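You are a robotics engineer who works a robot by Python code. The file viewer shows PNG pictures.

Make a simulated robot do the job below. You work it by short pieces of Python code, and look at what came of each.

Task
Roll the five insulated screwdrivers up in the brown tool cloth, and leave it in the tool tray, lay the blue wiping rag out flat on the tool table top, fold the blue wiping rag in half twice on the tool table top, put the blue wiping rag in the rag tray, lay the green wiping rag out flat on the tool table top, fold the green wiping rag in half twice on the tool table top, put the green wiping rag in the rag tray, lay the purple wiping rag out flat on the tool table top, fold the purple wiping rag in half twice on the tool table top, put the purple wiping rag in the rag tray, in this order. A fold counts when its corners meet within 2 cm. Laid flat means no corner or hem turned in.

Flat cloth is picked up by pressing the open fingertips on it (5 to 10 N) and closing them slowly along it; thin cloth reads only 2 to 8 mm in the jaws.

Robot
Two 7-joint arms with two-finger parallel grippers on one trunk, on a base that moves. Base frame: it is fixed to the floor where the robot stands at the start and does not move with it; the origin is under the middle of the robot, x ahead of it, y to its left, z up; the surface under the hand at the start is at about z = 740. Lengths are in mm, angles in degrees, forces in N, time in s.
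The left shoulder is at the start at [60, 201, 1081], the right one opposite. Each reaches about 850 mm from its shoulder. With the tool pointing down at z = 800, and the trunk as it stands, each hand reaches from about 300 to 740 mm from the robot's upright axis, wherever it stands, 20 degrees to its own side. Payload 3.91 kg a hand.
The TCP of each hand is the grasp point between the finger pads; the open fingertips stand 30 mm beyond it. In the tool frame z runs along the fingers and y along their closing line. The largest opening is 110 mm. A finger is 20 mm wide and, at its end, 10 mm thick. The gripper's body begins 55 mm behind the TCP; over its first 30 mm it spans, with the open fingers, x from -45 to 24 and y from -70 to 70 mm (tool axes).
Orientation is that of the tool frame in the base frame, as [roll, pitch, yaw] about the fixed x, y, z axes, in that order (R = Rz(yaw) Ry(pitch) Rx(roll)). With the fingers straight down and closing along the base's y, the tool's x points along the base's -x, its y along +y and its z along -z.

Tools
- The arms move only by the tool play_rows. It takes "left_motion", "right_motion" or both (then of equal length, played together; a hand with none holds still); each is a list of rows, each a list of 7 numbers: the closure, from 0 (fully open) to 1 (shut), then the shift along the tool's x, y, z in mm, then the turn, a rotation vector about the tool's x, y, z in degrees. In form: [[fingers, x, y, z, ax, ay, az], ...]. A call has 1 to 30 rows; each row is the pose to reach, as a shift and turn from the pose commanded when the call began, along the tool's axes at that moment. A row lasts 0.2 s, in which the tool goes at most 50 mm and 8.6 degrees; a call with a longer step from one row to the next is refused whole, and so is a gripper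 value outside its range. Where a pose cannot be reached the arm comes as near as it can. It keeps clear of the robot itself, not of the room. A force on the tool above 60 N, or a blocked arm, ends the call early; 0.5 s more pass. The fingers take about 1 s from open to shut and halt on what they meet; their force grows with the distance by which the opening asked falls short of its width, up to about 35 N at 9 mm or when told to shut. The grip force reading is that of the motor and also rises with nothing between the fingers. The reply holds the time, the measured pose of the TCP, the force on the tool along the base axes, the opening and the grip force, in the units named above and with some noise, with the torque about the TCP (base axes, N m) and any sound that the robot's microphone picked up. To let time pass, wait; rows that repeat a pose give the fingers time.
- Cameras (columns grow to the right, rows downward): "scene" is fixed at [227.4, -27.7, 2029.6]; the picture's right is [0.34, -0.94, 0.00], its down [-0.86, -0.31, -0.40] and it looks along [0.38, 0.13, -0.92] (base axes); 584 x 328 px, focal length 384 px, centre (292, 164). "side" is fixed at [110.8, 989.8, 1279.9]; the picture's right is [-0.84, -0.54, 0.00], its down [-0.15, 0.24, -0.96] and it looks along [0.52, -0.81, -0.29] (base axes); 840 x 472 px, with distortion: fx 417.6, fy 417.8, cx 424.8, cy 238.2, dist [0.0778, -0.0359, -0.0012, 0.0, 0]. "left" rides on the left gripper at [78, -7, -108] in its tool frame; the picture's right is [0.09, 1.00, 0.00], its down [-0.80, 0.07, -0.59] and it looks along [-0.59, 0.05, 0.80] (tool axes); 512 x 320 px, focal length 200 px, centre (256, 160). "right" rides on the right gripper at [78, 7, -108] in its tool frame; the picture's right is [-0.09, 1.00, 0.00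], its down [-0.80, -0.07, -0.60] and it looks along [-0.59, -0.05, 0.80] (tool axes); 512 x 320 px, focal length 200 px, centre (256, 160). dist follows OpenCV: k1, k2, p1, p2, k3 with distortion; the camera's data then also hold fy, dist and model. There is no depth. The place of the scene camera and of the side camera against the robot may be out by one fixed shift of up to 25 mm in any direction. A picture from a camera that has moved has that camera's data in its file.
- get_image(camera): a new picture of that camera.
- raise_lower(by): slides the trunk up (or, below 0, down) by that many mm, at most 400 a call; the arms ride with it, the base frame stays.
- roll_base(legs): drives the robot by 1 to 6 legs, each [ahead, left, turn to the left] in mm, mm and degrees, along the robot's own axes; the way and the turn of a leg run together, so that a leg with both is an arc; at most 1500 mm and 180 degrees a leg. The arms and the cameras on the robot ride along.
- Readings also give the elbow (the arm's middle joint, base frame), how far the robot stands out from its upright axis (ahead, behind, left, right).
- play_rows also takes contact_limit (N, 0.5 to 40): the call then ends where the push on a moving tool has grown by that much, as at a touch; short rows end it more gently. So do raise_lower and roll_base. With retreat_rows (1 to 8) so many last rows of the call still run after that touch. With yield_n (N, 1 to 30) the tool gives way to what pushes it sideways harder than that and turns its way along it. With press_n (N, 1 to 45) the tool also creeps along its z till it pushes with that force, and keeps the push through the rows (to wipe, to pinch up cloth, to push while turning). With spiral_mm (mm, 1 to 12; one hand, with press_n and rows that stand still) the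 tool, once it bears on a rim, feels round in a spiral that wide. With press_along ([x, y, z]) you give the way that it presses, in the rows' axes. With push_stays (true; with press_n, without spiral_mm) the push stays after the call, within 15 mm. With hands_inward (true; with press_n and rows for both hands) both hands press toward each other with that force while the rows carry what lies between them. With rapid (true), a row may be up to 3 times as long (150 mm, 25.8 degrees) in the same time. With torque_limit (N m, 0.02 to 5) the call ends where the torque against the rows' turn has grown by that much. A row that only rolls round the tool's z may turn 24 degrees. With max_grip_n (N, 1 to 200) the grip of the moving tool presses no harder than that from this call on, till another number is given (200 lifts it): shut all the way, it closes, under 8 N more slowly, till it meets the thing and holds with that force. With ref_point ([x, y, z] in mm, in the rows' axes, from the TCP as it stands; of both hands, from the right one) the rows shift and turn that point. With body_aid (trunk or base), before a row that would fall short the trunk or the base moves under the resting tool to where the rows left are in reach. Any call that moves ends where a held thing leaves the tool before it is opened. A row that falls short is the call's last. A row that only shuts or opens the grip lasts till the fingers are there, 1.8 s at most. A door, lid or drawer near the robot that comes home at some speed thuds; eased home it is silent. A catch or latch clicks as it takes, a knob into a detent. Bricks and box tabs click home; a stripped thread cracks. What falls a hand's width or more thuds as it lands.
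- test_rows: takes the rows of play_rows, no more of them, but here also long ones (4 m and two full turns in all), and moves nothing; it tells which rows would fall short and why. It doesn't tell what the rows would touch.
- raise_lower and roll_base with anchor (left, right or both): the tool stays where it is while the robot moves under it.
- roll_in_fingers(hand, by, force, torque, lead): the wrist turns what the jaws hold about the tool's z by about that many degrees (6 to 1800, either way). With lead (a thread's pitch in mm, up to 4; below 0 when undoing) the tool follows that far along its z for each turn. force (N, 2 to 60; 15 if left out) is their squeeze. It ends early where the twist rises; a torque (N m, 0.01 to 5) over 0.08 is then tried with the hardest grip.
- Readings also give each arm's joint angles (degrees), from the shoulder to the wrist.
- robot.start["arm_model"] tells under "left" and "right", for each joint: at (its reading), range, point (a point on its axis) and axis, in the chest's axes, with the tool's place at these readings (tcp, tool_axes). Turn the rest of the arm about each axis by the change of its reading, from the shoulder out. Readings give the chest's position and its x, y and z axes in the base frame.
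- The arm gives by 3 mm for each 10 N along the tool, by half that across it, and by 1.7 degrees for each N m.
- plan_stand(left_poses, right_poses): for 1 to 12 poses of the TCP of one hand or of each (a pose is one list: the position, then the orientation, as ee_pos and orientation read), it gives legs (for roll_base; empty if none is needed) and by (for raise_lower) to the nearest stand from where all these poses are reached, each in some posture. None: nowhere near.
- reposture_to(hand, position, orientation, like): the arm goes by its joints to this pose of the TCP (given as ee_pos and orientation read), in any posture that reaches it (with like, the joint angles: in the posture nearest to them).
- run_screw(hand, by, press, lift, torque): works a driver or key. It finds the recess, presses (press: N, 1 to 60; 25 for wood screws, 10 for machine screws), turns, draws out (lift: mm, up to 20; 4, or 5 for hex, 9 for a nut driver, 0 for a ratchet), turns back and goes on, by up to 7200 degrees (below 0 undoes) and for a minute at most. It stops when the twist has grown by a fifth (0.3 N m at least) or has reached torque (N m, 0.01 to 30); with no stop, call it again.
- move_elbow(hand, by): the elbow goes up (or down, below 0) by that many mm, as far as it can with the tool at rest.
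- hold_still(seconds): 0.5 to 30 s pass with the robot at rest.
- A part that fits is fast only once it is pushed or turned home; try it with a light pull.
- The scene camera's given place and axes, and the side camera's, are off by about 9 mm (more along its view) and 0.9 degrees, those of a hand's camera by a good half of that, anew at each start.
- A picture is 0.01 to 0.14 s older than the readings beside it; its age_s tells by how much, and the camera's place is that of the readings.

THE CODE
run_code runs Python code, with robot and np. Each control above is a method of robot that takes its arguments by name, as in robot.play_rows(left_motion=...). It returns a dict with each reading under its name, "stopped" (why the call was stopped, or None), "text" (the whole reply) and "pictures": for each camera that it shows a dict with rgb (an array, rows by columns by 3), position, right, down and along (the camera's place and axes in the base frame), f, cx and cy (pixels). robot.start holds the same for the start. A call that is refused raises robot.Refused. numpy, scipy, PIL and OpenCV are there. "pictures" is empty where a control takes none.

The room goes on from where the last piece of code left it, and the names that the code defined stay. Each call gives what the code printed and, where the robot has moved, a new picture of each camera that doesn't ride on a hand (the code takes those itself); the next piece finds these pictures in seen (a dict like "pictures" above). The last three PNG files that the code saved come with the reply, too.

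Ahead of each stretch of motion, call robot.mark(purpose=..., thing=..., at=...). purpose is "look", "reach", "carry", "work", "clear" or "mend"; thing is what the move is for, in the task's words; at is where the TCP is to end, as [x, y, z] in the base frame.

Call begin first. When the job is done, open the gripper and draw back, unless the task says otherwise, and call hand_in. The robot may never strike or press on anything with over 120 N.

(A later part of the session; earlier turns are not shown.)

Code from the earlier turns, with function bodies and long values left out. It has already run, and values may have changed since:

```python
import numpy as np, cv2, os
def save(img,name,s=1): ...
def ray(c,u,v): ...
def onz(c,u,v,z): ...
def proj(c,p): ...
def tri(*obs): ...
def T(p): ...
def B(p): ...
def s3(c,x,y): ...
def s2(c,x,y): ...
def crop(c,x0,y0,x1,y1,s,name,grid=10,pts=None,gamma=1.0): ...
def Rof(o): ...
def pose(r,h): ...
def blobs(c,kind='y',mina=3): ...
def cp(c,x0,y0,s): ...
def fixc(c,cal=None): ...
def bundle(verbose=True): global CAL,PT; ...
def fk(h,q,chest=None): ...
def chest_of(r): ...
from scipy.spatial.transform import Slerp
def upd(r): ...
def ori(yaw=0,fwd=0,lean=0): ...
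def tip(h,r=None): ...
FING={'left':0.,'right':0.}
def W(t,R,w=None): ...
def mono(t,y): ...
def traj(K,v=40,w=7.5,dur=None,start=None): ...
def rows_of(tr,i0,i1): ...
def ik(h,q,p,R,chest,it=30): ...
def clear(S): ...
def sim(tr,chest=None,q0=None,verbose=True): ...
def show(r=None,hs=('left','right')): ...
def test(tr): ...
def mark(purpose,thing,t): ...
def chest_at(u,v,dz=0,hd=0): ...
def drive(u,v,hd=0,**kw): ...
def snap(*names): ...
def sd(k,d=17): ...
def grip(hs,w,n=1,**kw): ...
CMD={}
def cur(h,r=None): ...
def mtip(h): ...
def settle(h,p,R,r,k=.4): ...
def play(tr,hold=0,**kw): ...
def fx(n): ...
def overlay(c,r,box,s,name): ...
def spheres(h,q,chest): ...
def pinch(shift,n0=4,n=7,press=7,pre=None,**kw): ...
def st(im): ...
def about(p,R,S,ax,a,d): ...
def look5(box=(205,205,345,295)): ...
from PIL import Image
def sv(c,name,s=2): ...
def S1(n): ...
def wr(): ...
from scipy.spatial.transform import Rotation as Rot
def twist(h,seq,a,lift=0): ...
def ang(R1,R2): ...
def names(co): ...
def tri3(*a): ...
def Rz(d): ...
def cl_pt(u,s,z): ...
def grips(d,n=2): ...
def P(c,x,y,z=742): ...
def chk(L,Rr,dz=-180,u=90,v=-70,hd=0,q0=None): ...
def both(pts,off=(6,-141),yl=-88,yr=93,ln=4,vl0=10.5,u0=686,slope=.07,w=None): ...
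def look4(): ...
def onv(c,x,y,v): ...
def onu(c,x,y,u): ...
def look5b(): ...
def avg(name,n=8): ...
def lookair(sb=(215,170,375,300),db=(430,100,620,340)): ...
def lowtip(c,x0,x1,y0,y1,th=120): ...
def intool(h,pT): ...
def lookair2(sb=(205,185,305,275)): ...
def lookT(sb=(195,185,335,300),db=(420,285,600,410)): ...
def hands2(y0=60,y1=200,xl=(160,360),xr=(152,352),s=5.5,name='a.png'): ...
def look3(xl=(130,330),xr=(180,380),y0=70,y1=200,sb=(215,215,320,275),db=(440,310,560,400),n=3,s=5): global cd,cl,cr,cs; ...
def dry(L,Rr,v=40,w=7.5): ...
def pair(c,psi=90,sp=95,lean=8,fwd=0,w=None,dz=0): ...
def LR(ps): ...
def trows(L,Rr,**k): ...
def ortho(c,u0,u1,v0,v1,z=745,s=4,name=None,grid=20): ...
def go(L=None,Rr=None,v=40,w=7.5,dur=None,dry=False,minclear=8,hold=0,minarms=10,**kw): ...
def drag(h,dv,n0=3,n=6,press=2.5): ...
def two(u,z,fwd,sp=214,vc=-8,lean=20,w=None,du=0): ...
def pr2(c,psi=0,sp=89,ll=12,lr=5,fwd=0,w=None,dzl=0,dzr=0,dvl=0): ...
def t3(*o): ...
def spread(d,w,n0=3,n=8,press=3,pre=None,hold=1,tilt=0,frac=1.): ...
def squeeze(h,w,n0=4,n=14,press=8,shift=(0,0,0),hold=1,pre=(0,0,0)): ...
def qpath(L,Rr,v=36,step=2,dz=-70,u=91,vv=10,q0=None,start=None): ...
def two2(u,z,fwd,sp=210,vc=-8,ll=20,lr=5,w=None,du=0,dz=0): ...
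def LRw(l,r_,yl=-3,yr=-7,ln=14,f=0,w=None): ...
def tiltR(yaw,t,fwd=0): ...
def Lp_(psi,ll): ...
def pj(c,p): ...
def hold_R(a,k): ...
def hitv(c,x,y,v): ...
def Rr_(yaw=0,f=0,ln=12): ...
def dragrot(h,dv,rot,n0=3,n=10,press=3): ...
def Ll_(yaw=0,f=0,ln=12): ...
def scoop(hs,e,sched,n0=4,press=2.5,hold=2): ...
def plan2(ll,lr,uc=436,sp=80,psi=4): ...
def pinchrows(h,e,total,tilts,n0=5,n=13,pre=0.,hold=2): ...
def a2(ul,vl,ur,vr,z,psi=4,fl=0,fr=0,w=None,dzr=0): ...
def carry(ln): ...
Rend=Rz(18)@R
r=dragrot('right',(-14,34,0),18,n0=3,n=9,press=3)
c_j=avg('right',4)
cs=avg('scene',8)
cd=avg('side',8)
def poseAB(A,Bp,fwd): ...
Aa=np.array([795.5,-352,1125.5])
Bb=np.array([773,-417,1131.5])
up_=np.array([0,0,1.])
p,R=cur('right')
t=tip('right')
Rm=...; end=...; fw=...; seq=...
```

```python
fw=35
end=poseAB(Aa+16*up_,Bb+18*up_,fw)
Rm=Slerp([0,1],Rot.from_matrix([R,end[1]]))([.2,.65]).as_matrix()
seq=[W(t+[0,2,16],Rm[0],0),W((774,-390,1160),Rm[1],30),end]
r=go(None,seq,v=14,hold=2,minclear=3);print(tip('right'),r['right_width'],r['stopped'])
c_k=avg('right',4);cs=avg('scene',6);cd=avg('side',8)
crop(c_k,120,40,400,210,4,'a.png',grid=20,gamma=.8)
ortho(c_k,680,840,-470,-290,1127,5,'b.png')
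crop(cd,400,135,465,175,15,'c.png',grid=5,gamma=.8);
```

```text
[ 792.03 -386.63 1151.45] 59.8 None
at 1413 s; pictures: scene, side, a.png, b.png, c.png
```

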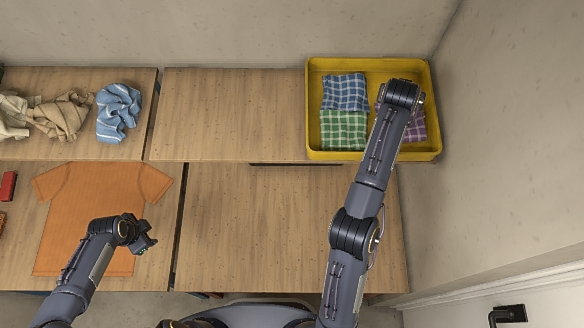

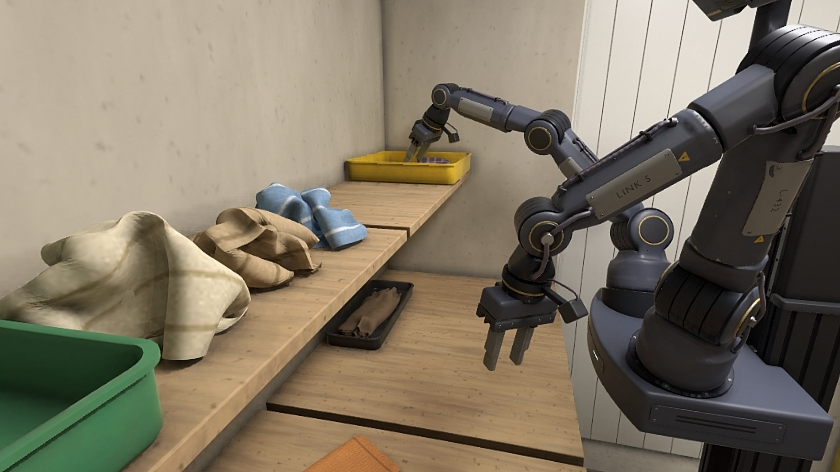

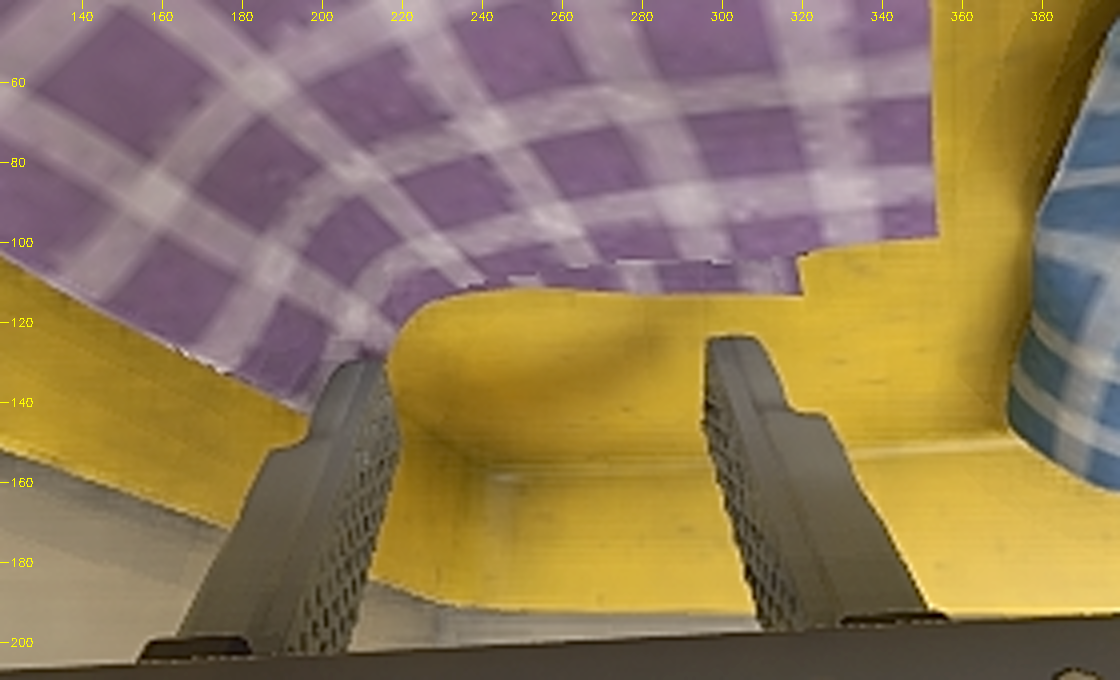

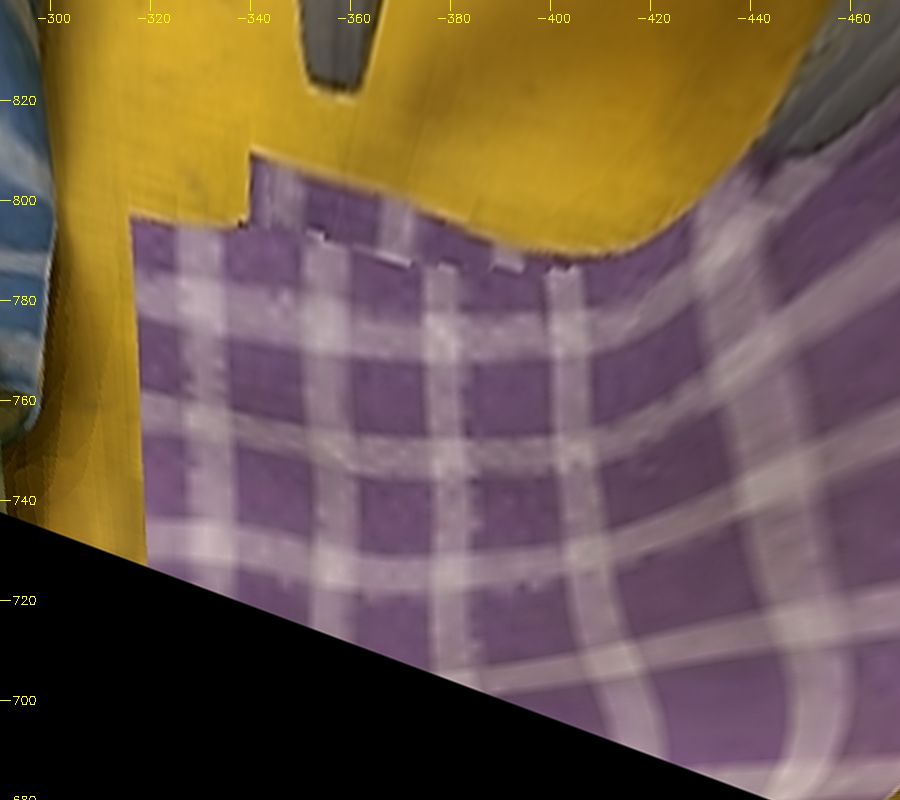

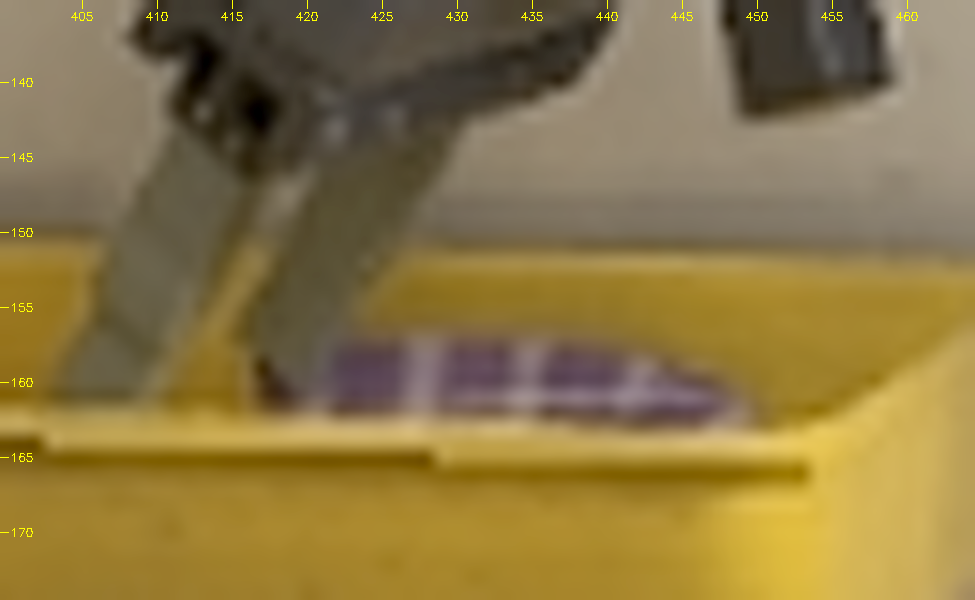

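```python
def oj(u,v_): return pj(c_j,np.array([u,v_,1128.]))
for n,a,b in [('top',(793,-317.3),(354,99)),('c2',(802.3,-341.5),(320,113.2)),('tophem_s2',(788,-356),(295.5,104.5)),('p2hem_s2',(796.5,-370.5),(280.5,112.7)),('tophem_s3',(782,-377),(265.5,106)),('p2_s3',(790,-391.5),(251,111.5))]:
    x,y=oj(*a)[:2];print(n,t3((c_j,x,y),(c_k,*b)))
p,R=cur('right');w=r['right_width']
Aq=p+R@[10,w/2+5,30];Bq=p+R@[10,-w/2-5,30];print(Aq,Bq,pj(c_k,Aq),pj(c_k,Bq))
crop(c_k,190,80,370,150,6.3,'a.png',grid=10,gamma=.8,pts=[pj(c_k,Aq)[:2],pj(c_k,Bq)[:2]]);
```

```text
top (array([ 787.4, -316.9, 1133.5]), [0.2, 0.2])
c2 (array([ 791.8, -338.8, 1137.7]), [0.2, 0.2])
tophem_s2 (array([ 784. , -354.3, 1132.2]), [0.0, 0.0])
p2hem_s2 (array([ 792.4, -368.1, 1131.7]), [0.4, 0.4])
tophem_s3 (array([ 777.1, -374.1, 1133.7]), [0.4, 0.4])
p2_s3 (array([ 792.1, -393.2, 1125.9]), [0.1, 0.1])
[ 795.42 -351.82 1141.73] [ 772.75 -417.34 1149.76] (np.float64(302.1), np.float64(123.4)) (np.float64(209.4), np.float64(130.5))
at 1413 s; pictures: a.png
```

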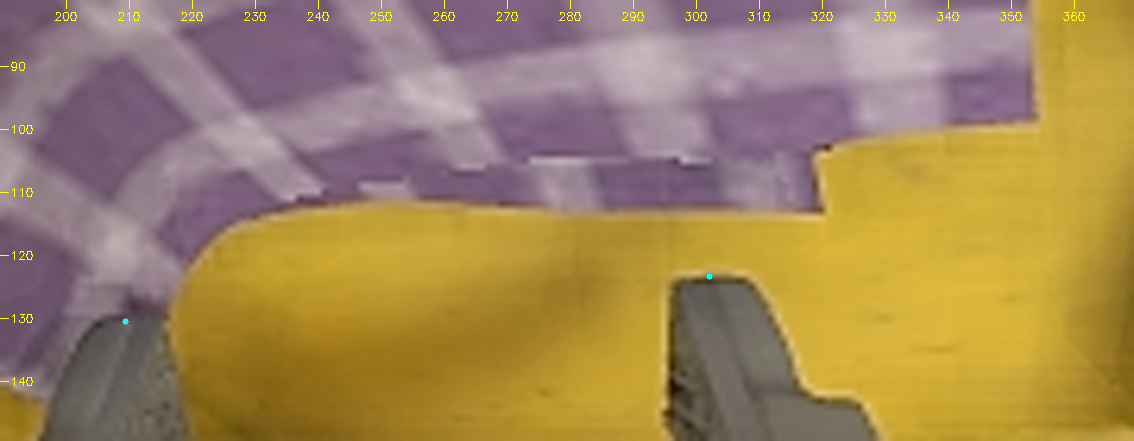

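```python
Aa=np.array([790.5,-352,1125.5]);Bb=np.array([768,-417,1131.5])
r=go(None,[poseAB(Aa+5*up_,Bb+5*up_,fw)],v=6,hold=2,minclear=3);print(tip('right'),r['right_width'],r['right_wrist_force'])
c_l=avg('right',4)
crop(c_l,160,60,380,170,5.2,'a.png',grid=10,gamma=.8);
```

```text
[ 787.83 -386.82 1139.41] 59.8 [-0.6, -0.8, -0.5]
at 1414 s; pictures: scene, side, a.png
```

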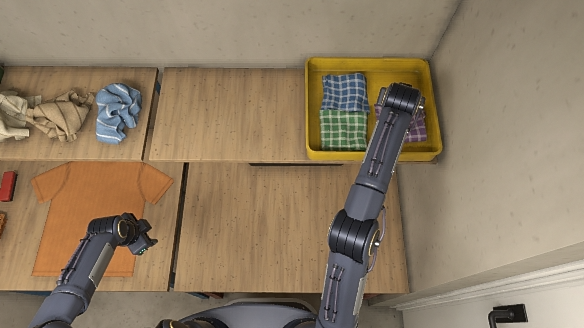

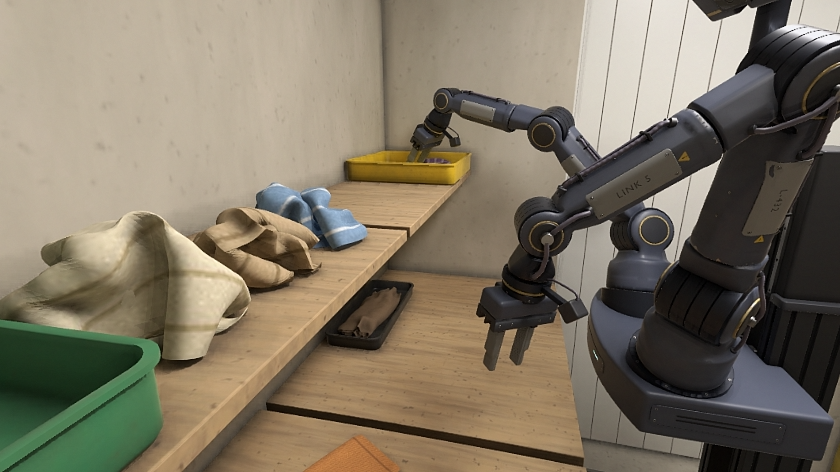

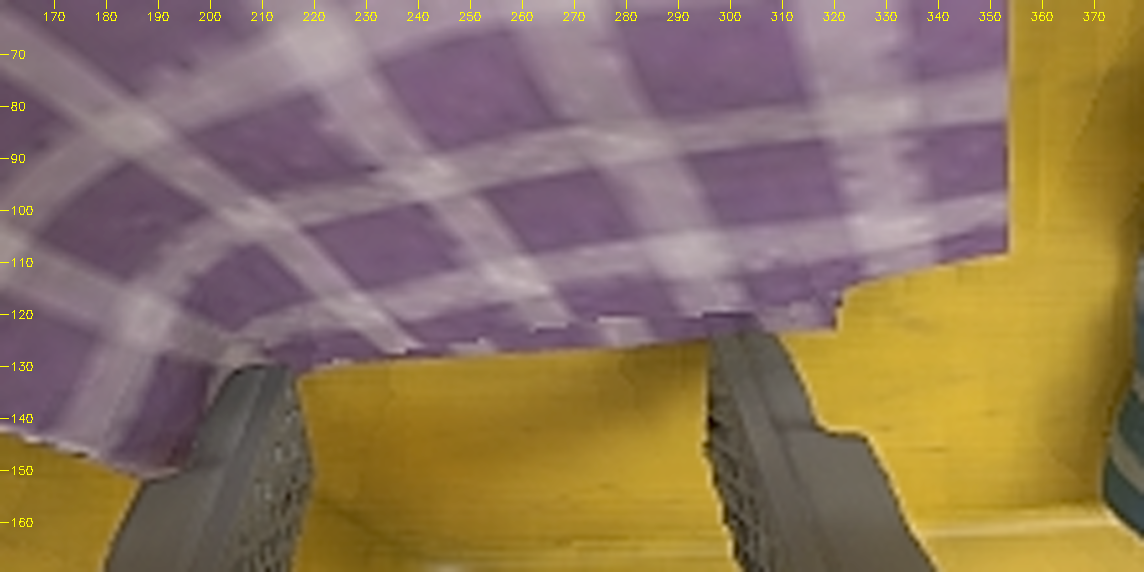

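```python
def rowsAB(h,A0,B0,dA,dB,fwd,n0,n,hold=1):
    p,R=cur(h);p0,R0,f0=poseAB(A0,B0,fwd);rows=[[FING[h],0,0,0,0,0,0]]*n0
    for k in range(1,n+1):
        p2,R2,f2=poseAB(A0+np.array(dA,float)*k/n,B0+np.array(dB,float)*k/n,fwd)
        rows.append([f2,*[float(x) for x in R.T@(p2-p0)],*[float(x) for x in np.degrees(Rot.from_matrix(R0.T@R2).as_rotvec())]])
    return rows+[rows[-1]]*hold,[float(x) for x in R.T@[0,0,-1.]]
def contacts(r):
    p,R=cur('right',r);w=r['right_width'];return p+R@[10,w/2+5,30],p+R@[10,-w/2-5,30]
rows,pa=rowsAB('right',Aa,Bb,(-2,16,0),(1,-2,0),fw,5,6)
r=upd(robot.play_rows(right_motion=rows,press_n=4,press_along=pa));FING['right']=rows[-1][0];CMD['right']=cur('right',r)
print(contacts(r),r['right_wrist_force'],r['stopped'])
c_m=avg('right',4);cs=avg('scene',6)
crop(c_m,160,60,380,170,5.2,'a.png',grid=10,gamma=.8)
Image.fromarray(np.hstack([ortho(c,700,830,-450,-290,1128,4) for c in (c_l,c_m)])).save('b.png')
```

```text
(array([ 788.58, -338.46, 1125.86]), array([ 769.23, -420.59, 1131.9 ])) [-0.5, -0.9, 4.6] None
at 1417 s; pictures: scene, side, a.png, b.png
```

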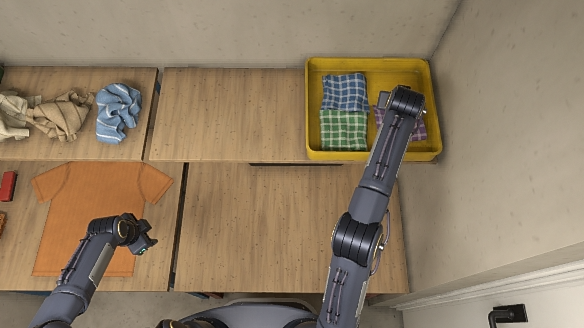

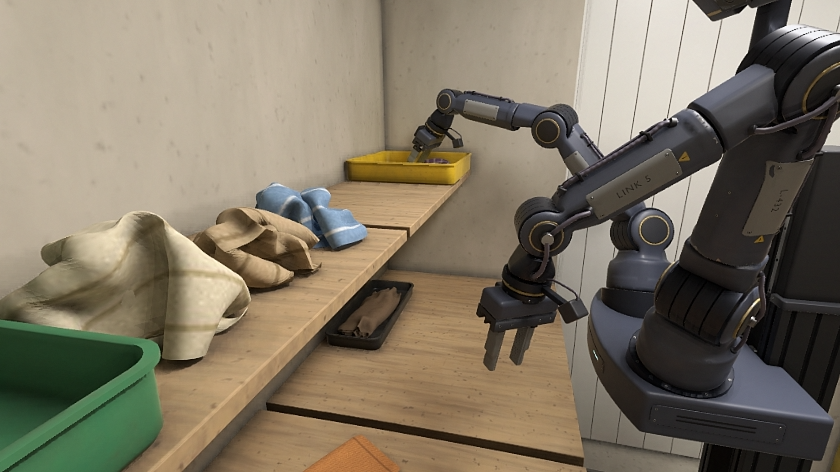

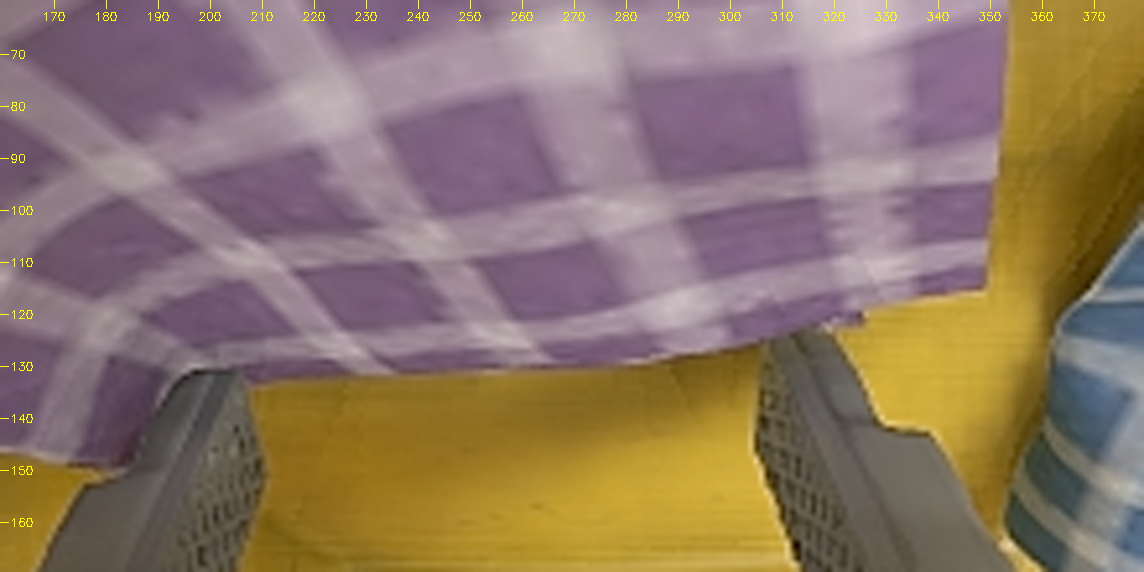

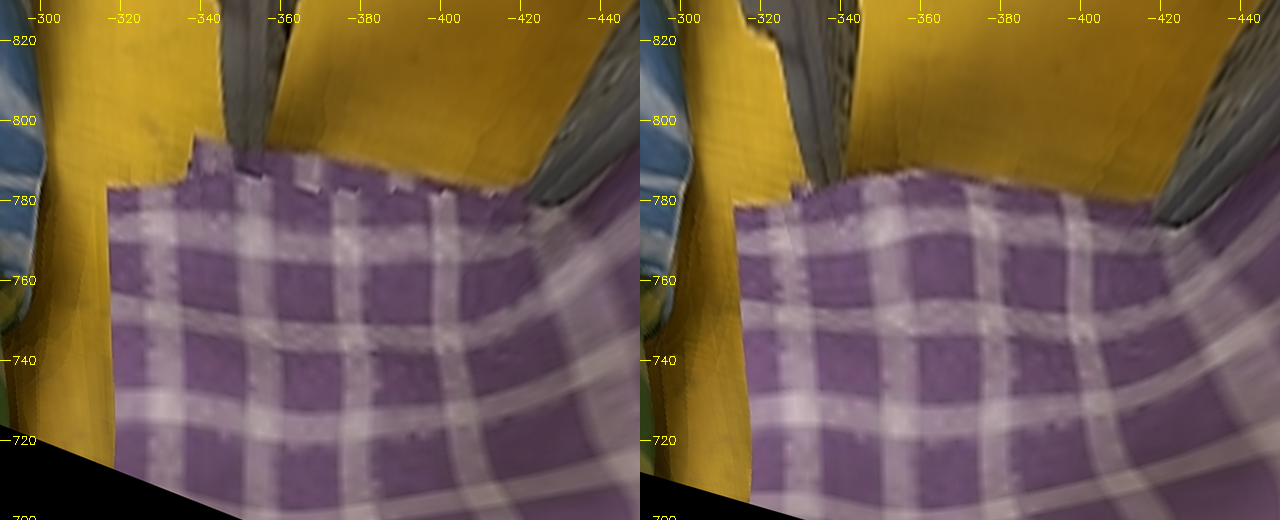

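```python
A1=Aa+[-2,16,0];B1=Bb+[1,-2,0]
rows,pa=rowsAB('right',A1,B1,(0,10,0),(2,-5,-1),fw,1,6)
r=upd(robot.play_rows(right_motion=rows,press_n=4.5,press_along=pa));FING['right']=rows[-1][0];CMD['right']=cur('right',r)
print(contacts(r),r['right_wrist_force'],r['stopped'])
c_n=avg('right',4);cs=avg('scene',6)
crop(c_n,160,60,380,170,5.2,'a.png',grid=10,gamma=.8)
Image.fromarray(np.hstack([ortho(c,700,830,-450,-290,1128,4) for c in (c_m,c_n)])).save('b.png')
```

```text
(array([ 789.52, -326.57, 1126.77]), array([ 771.86, -424.49, 1131.32])) [0.1, -0.2, 5.4] None
at 1419 s; pictures: scene, side, a.png, b.png
```

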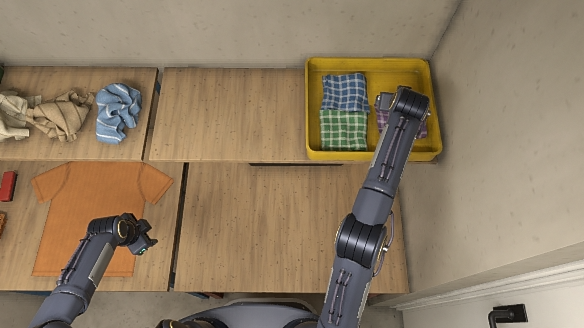

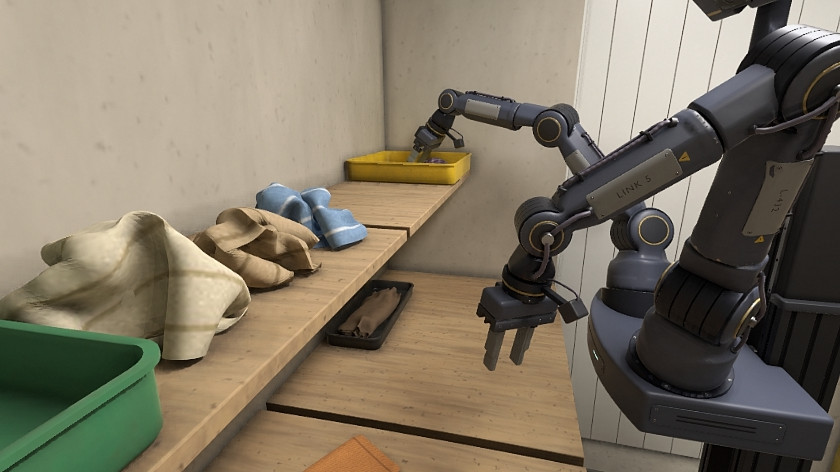

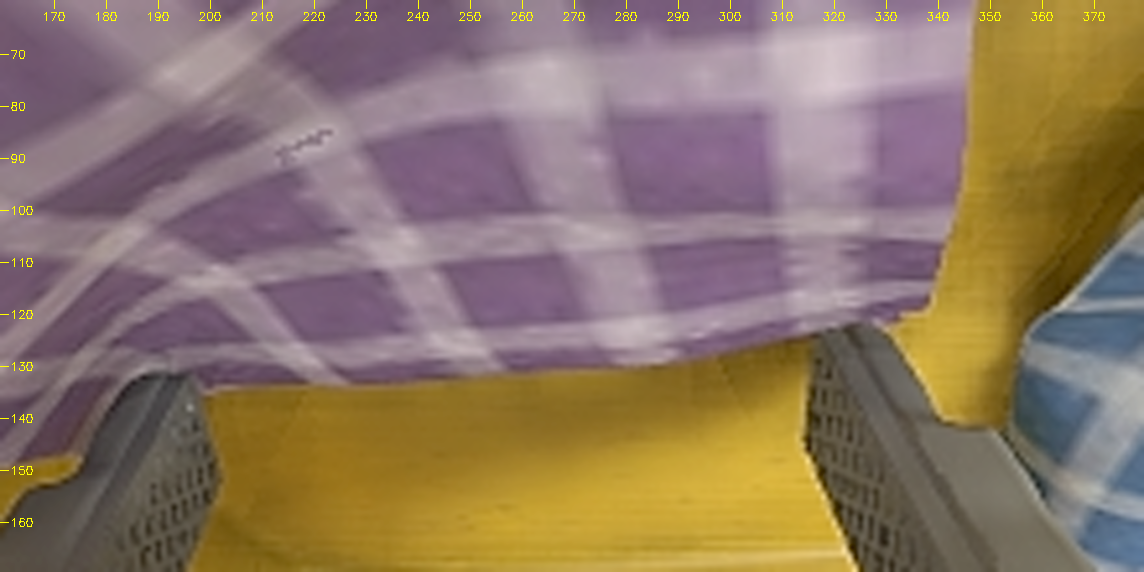

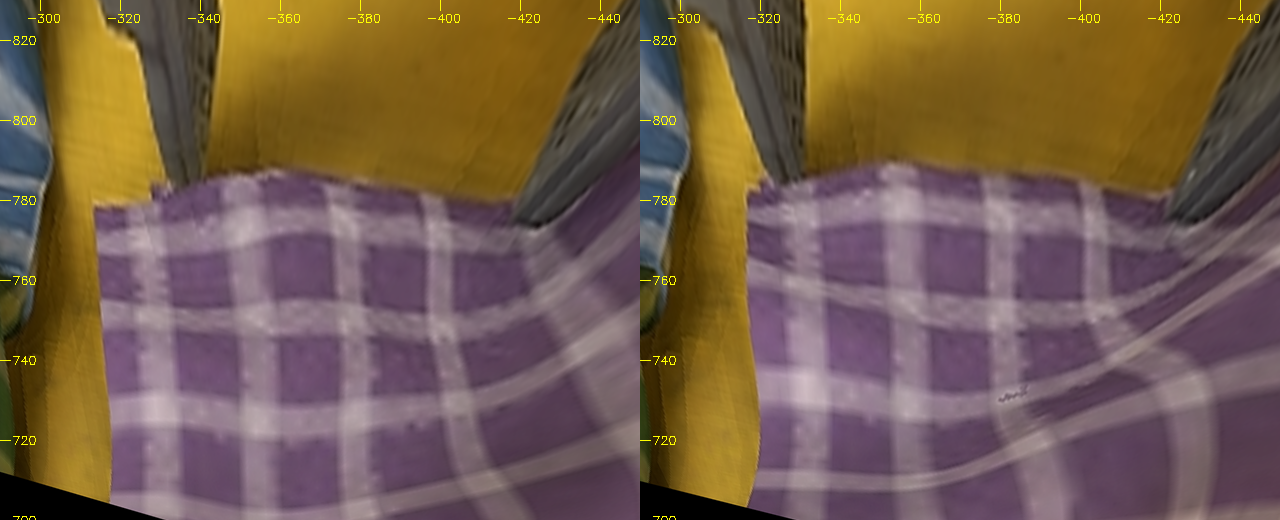

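```python
A2=A1+[0,10,0];B2=B1+[2,-5,-1]
seq=[poseAB(A2+[0,0,9],B2+[0,0,9],fw),poseAB(A2+[-4,0,34],B2+[-4,2,32],fw+1)]
dry(None,seq,8)
mark('clear','purple wiping rag',seq[-1][0])
r=go(None,seq,v=[5,12],hold=4,minclear=3);print(contacts(r))
c_o=avg('right',4);cs=avg('scene',8);cd=avg('side',8)
crop(c_o,100,0,420,170,3.6,'a.png',grid=20,gamma=.8)
ortho(c_o,660,830,-470,-290,1128,5,'b.png')
Image.fromarray(np.vstack([crop(cd,400,140,465,170,15,None,grid=5,gamma=.8),crop(cs,360,90,435,150,13,None,grid=5,gamma=.8)])).save('c.png')
```

```text
sim right rows 6 clear (9, 'cam-ytray', 0) ikerr 0.1 q [-11.  42. -48.  32.  18.  72. -12.] elbow [ 372. -236. 1263.]
 arms (271, 'upper/upper', 6)
(array([ 786.02, -326.3 , 1156.61]), array([ 768.73, -422.89, 1160.38]))
at 1421 s; pictures: scene, side, a.png, b.png, c.png
```

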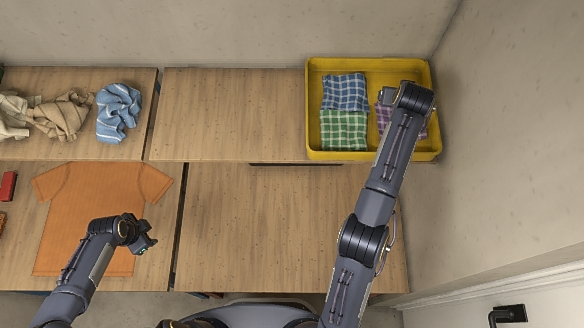

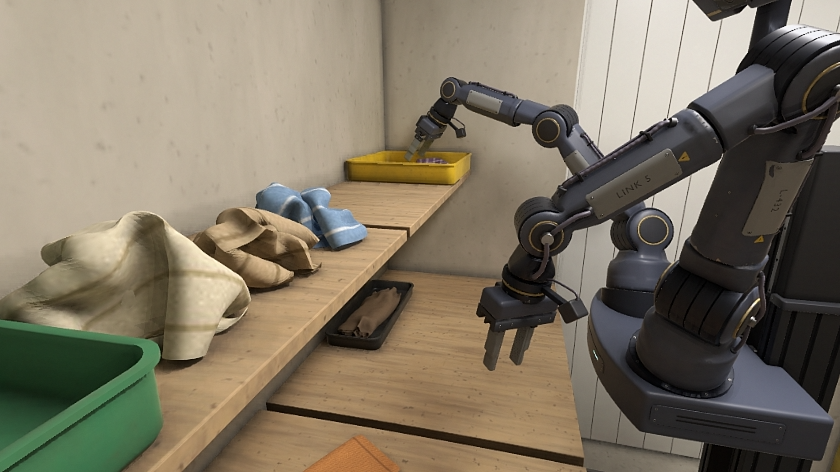

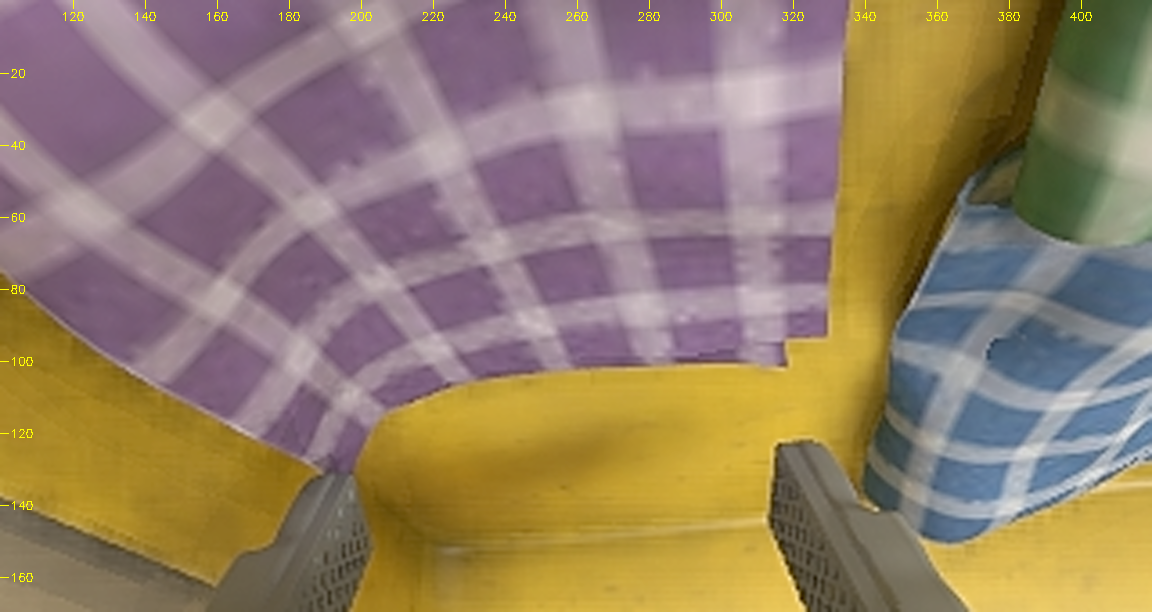

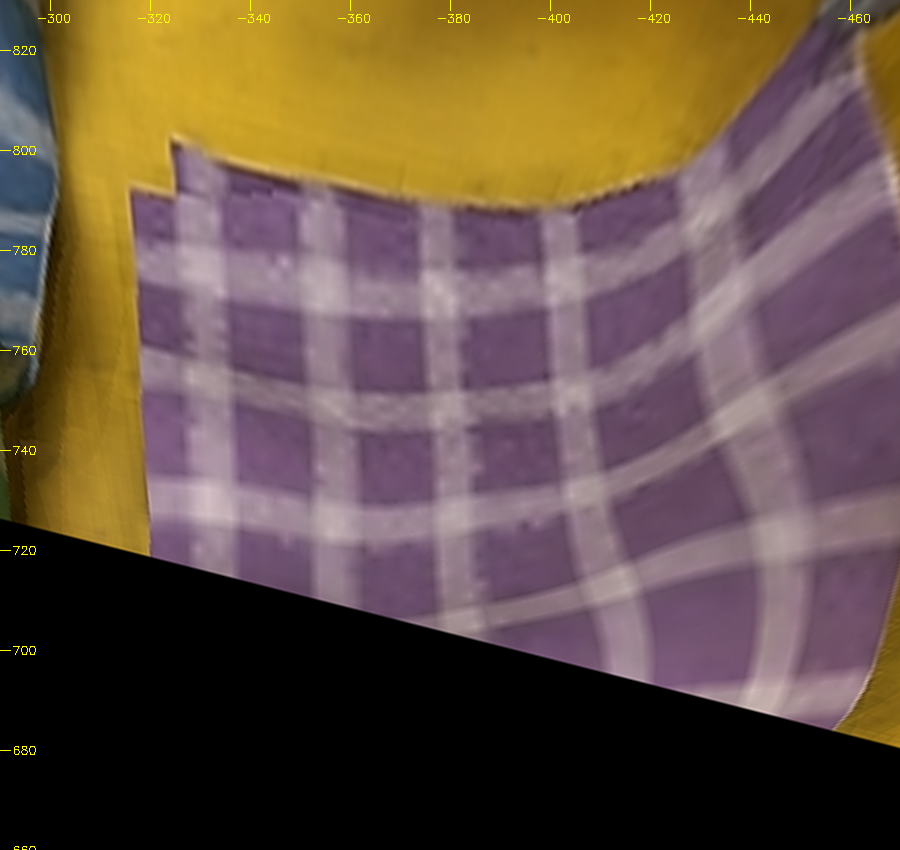

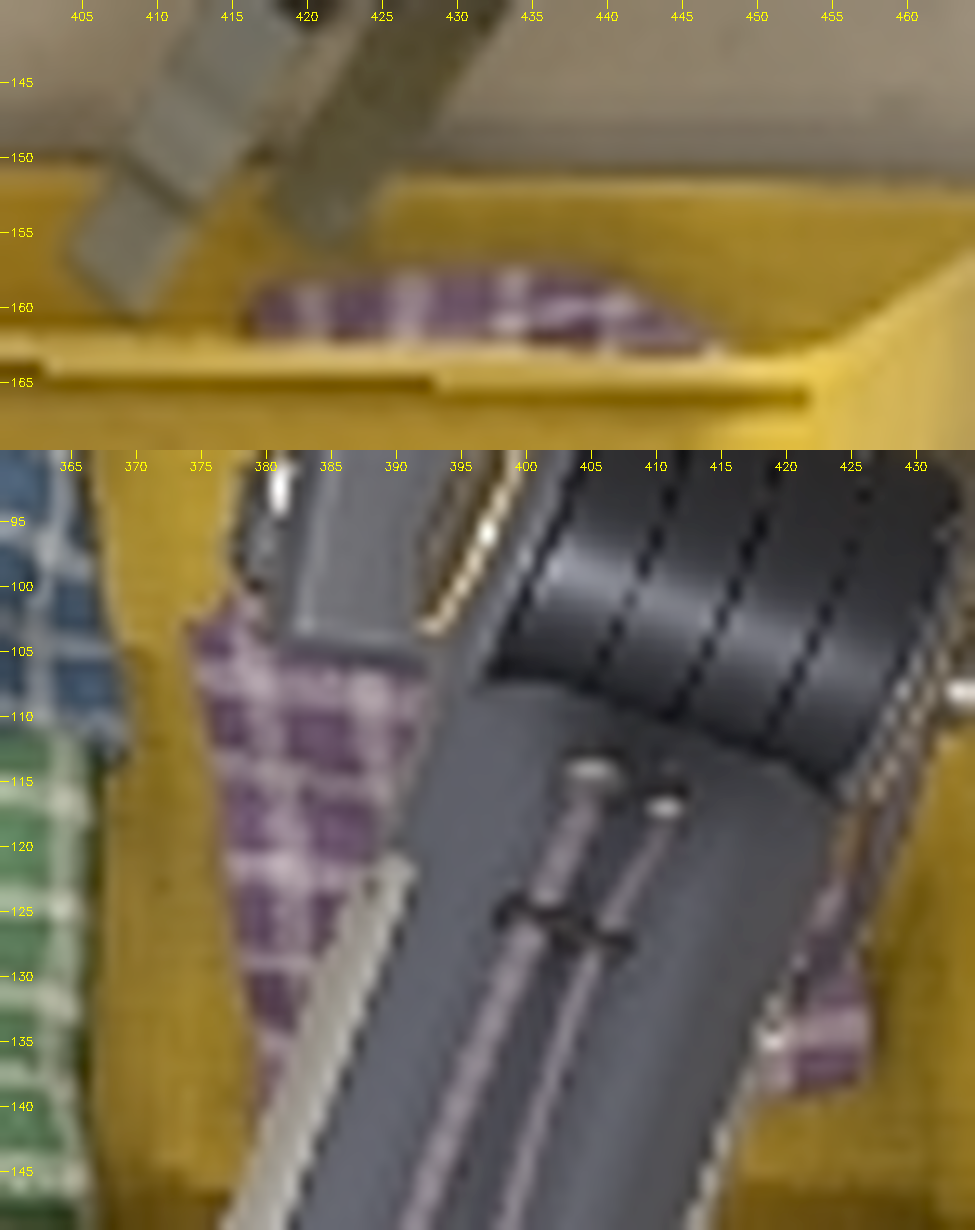

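```python
p,R=cur('right');t=tip('right')
Re=ori(-95,40,-4)
Rm=Slerp([0,1],Rot.from_matrix([R,Re]))([.45]).as_matrix()
seq=[W((797,-372,1184),Rm[0],70),W((815,-362,1192),Re,62)]
dry(None,seq,14)
mark('look','purple wiping rag',seq[-1][0])
r=go(None,seq,v=14,hold=2,minclear=3);print(tip('right'),T(np.array(r['right_ee_pos'])))
c_p=avg('right',6);cs=avg('scene',8);cd=avg('side',8);print(T(np.array(c_p['position'])))
crop(c_p,130,30,330,200,5.5,'a.png',grid=10,gamma=.8)
ortho(c_p,660,830,-470,-290,1128,5,'b.png')
Image.fromarray(np.vstack([crop(cd,400,140,465,170,15,None,grid=5,gamma=.8),crop(cs,360,90,435,150,13,None,grid=5,gamma=.8)])).save('c.png')
```

```text
sim right rows 14 clear (32, 'body-wallR', 2) ikerr 0.3 q [ -3.  48. -50.  13.  29.  78.  78.] elbow [ 404. -253. 1227.]
 arms (271, 'upper/upper', 14)
[ 814.91 -361.56 1190.57] [ 795.51 -358.63 1211.3 ]
[ 742.06 -273.44 1295.8 ]
at 1425 s; pictures: scene, side, a.png, b.png, c.png
```

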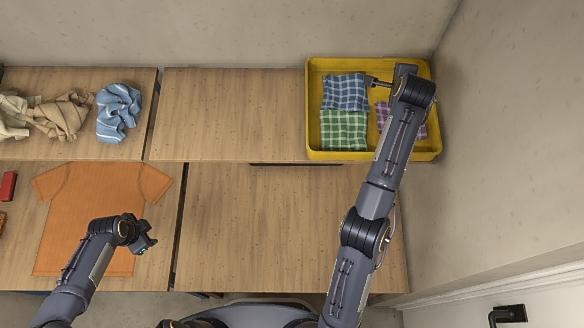

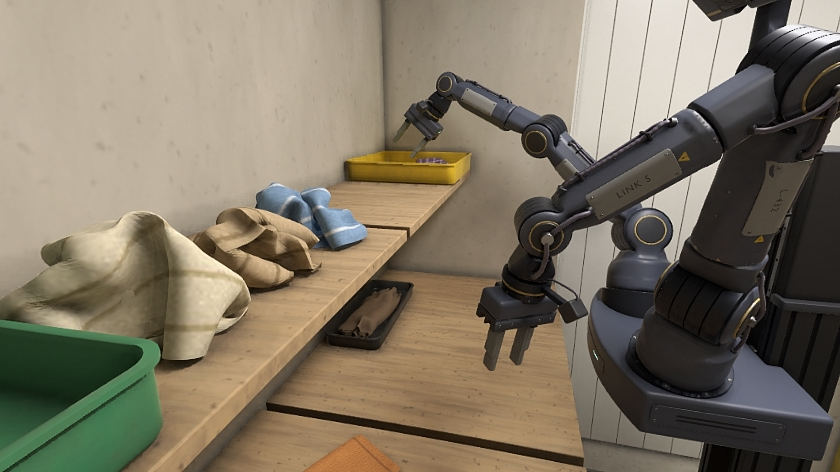

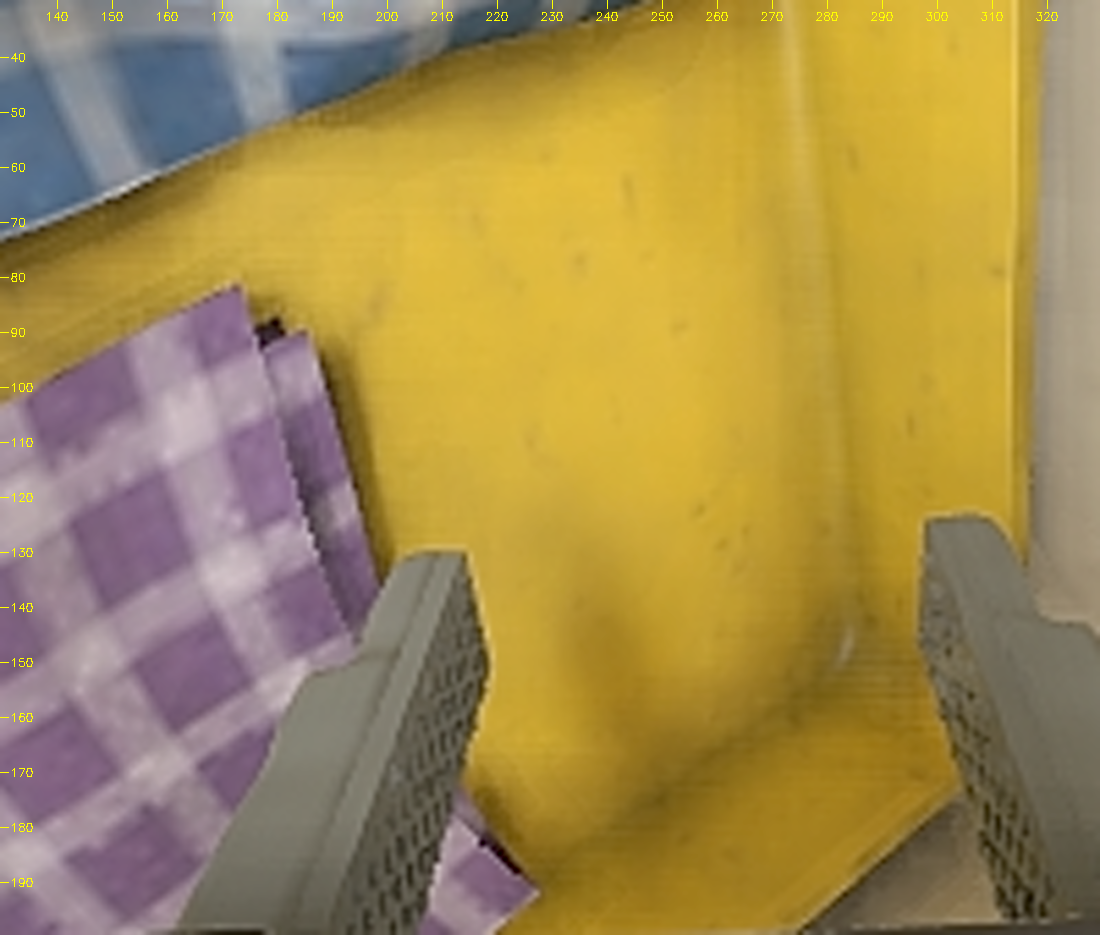

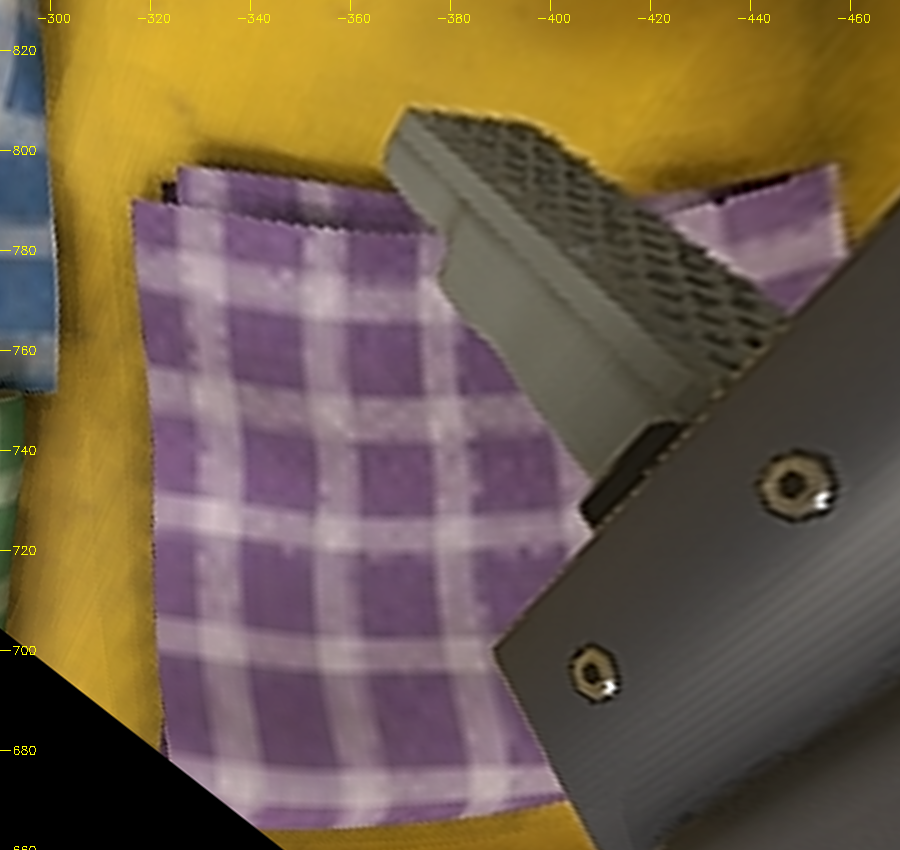

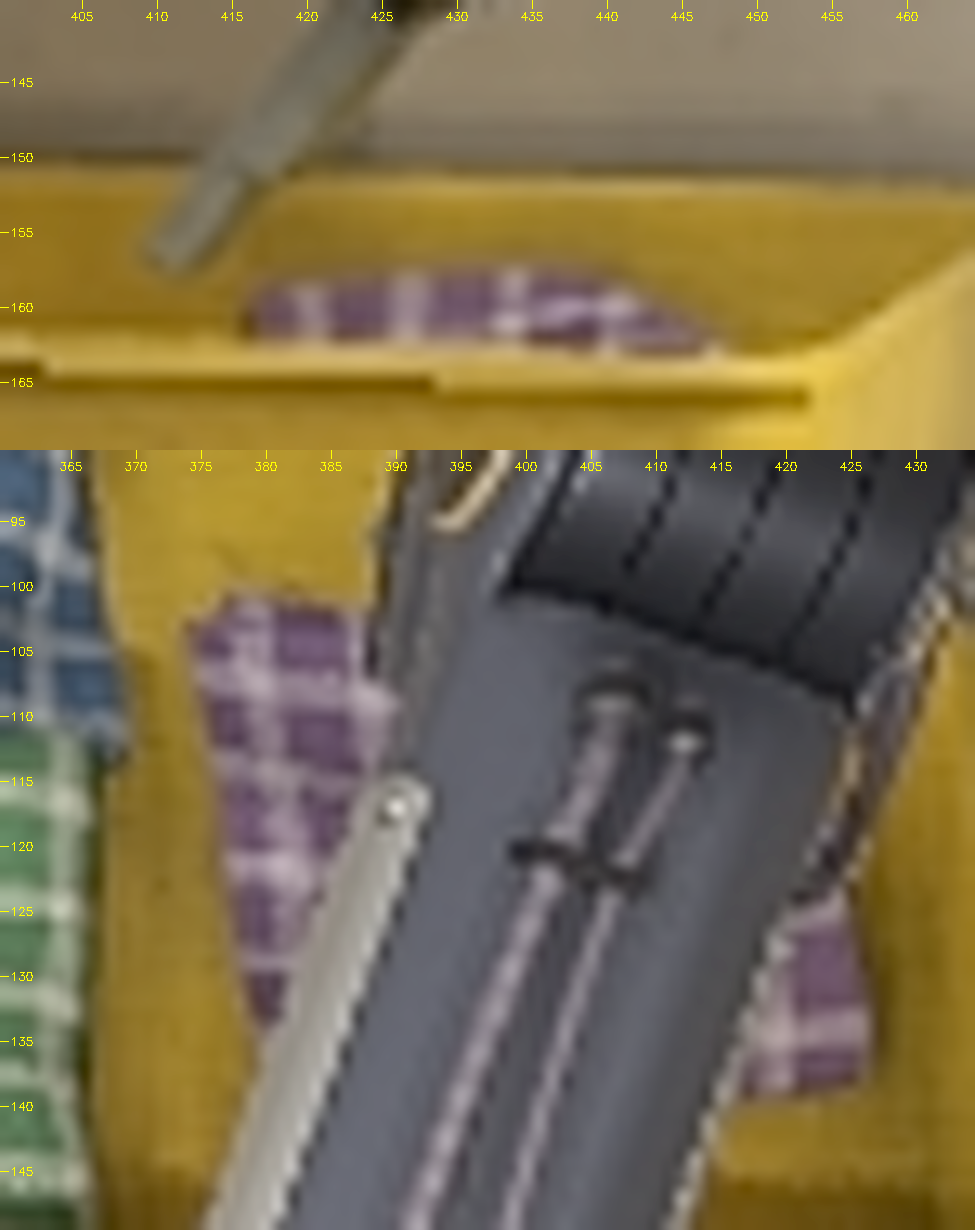

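```python
a=t3((c_p,173,81),(c_o,329.5,93));b=t3((c_p,186,89.5),(c_o,318.5,101.5));c=P(c_p,180.5,87,1124)
print(a,b,c,np.linalg.norm(a[0]-b[0]),np.linalg.norm(a[0]-c),np.linalg.norm(b[0]-c))
print('crease end',t3((c_p,228,191.5),(c_o,196,132)),t3((c_p,228,191.5),(cd,416,159)))
crop(c_p,165,72,200,105,26,'a.png',grid=5,gamma=.55)
crop(c_p,200,160,245,200,22,'b.png',grid=5,gamma=.55);
```

```text
(array([ 789.9, -316. , 1129.5]), [0.2, 0.2]) (array([ 796. , -324.5, 1131.9]), [0.1, 0.1]) [ 795.1 -323.5 1124. ] 10.734057946555009 10.655515003978008 8.013738203859756
crease end (array([ 790.8, -432.9, 1149. ]), [0.7, 0.7]) (array([ 788.7, -435.1, 1148.3]), [2.5, 2.5])
at 1425 s; pictures: a.png, b.png
```

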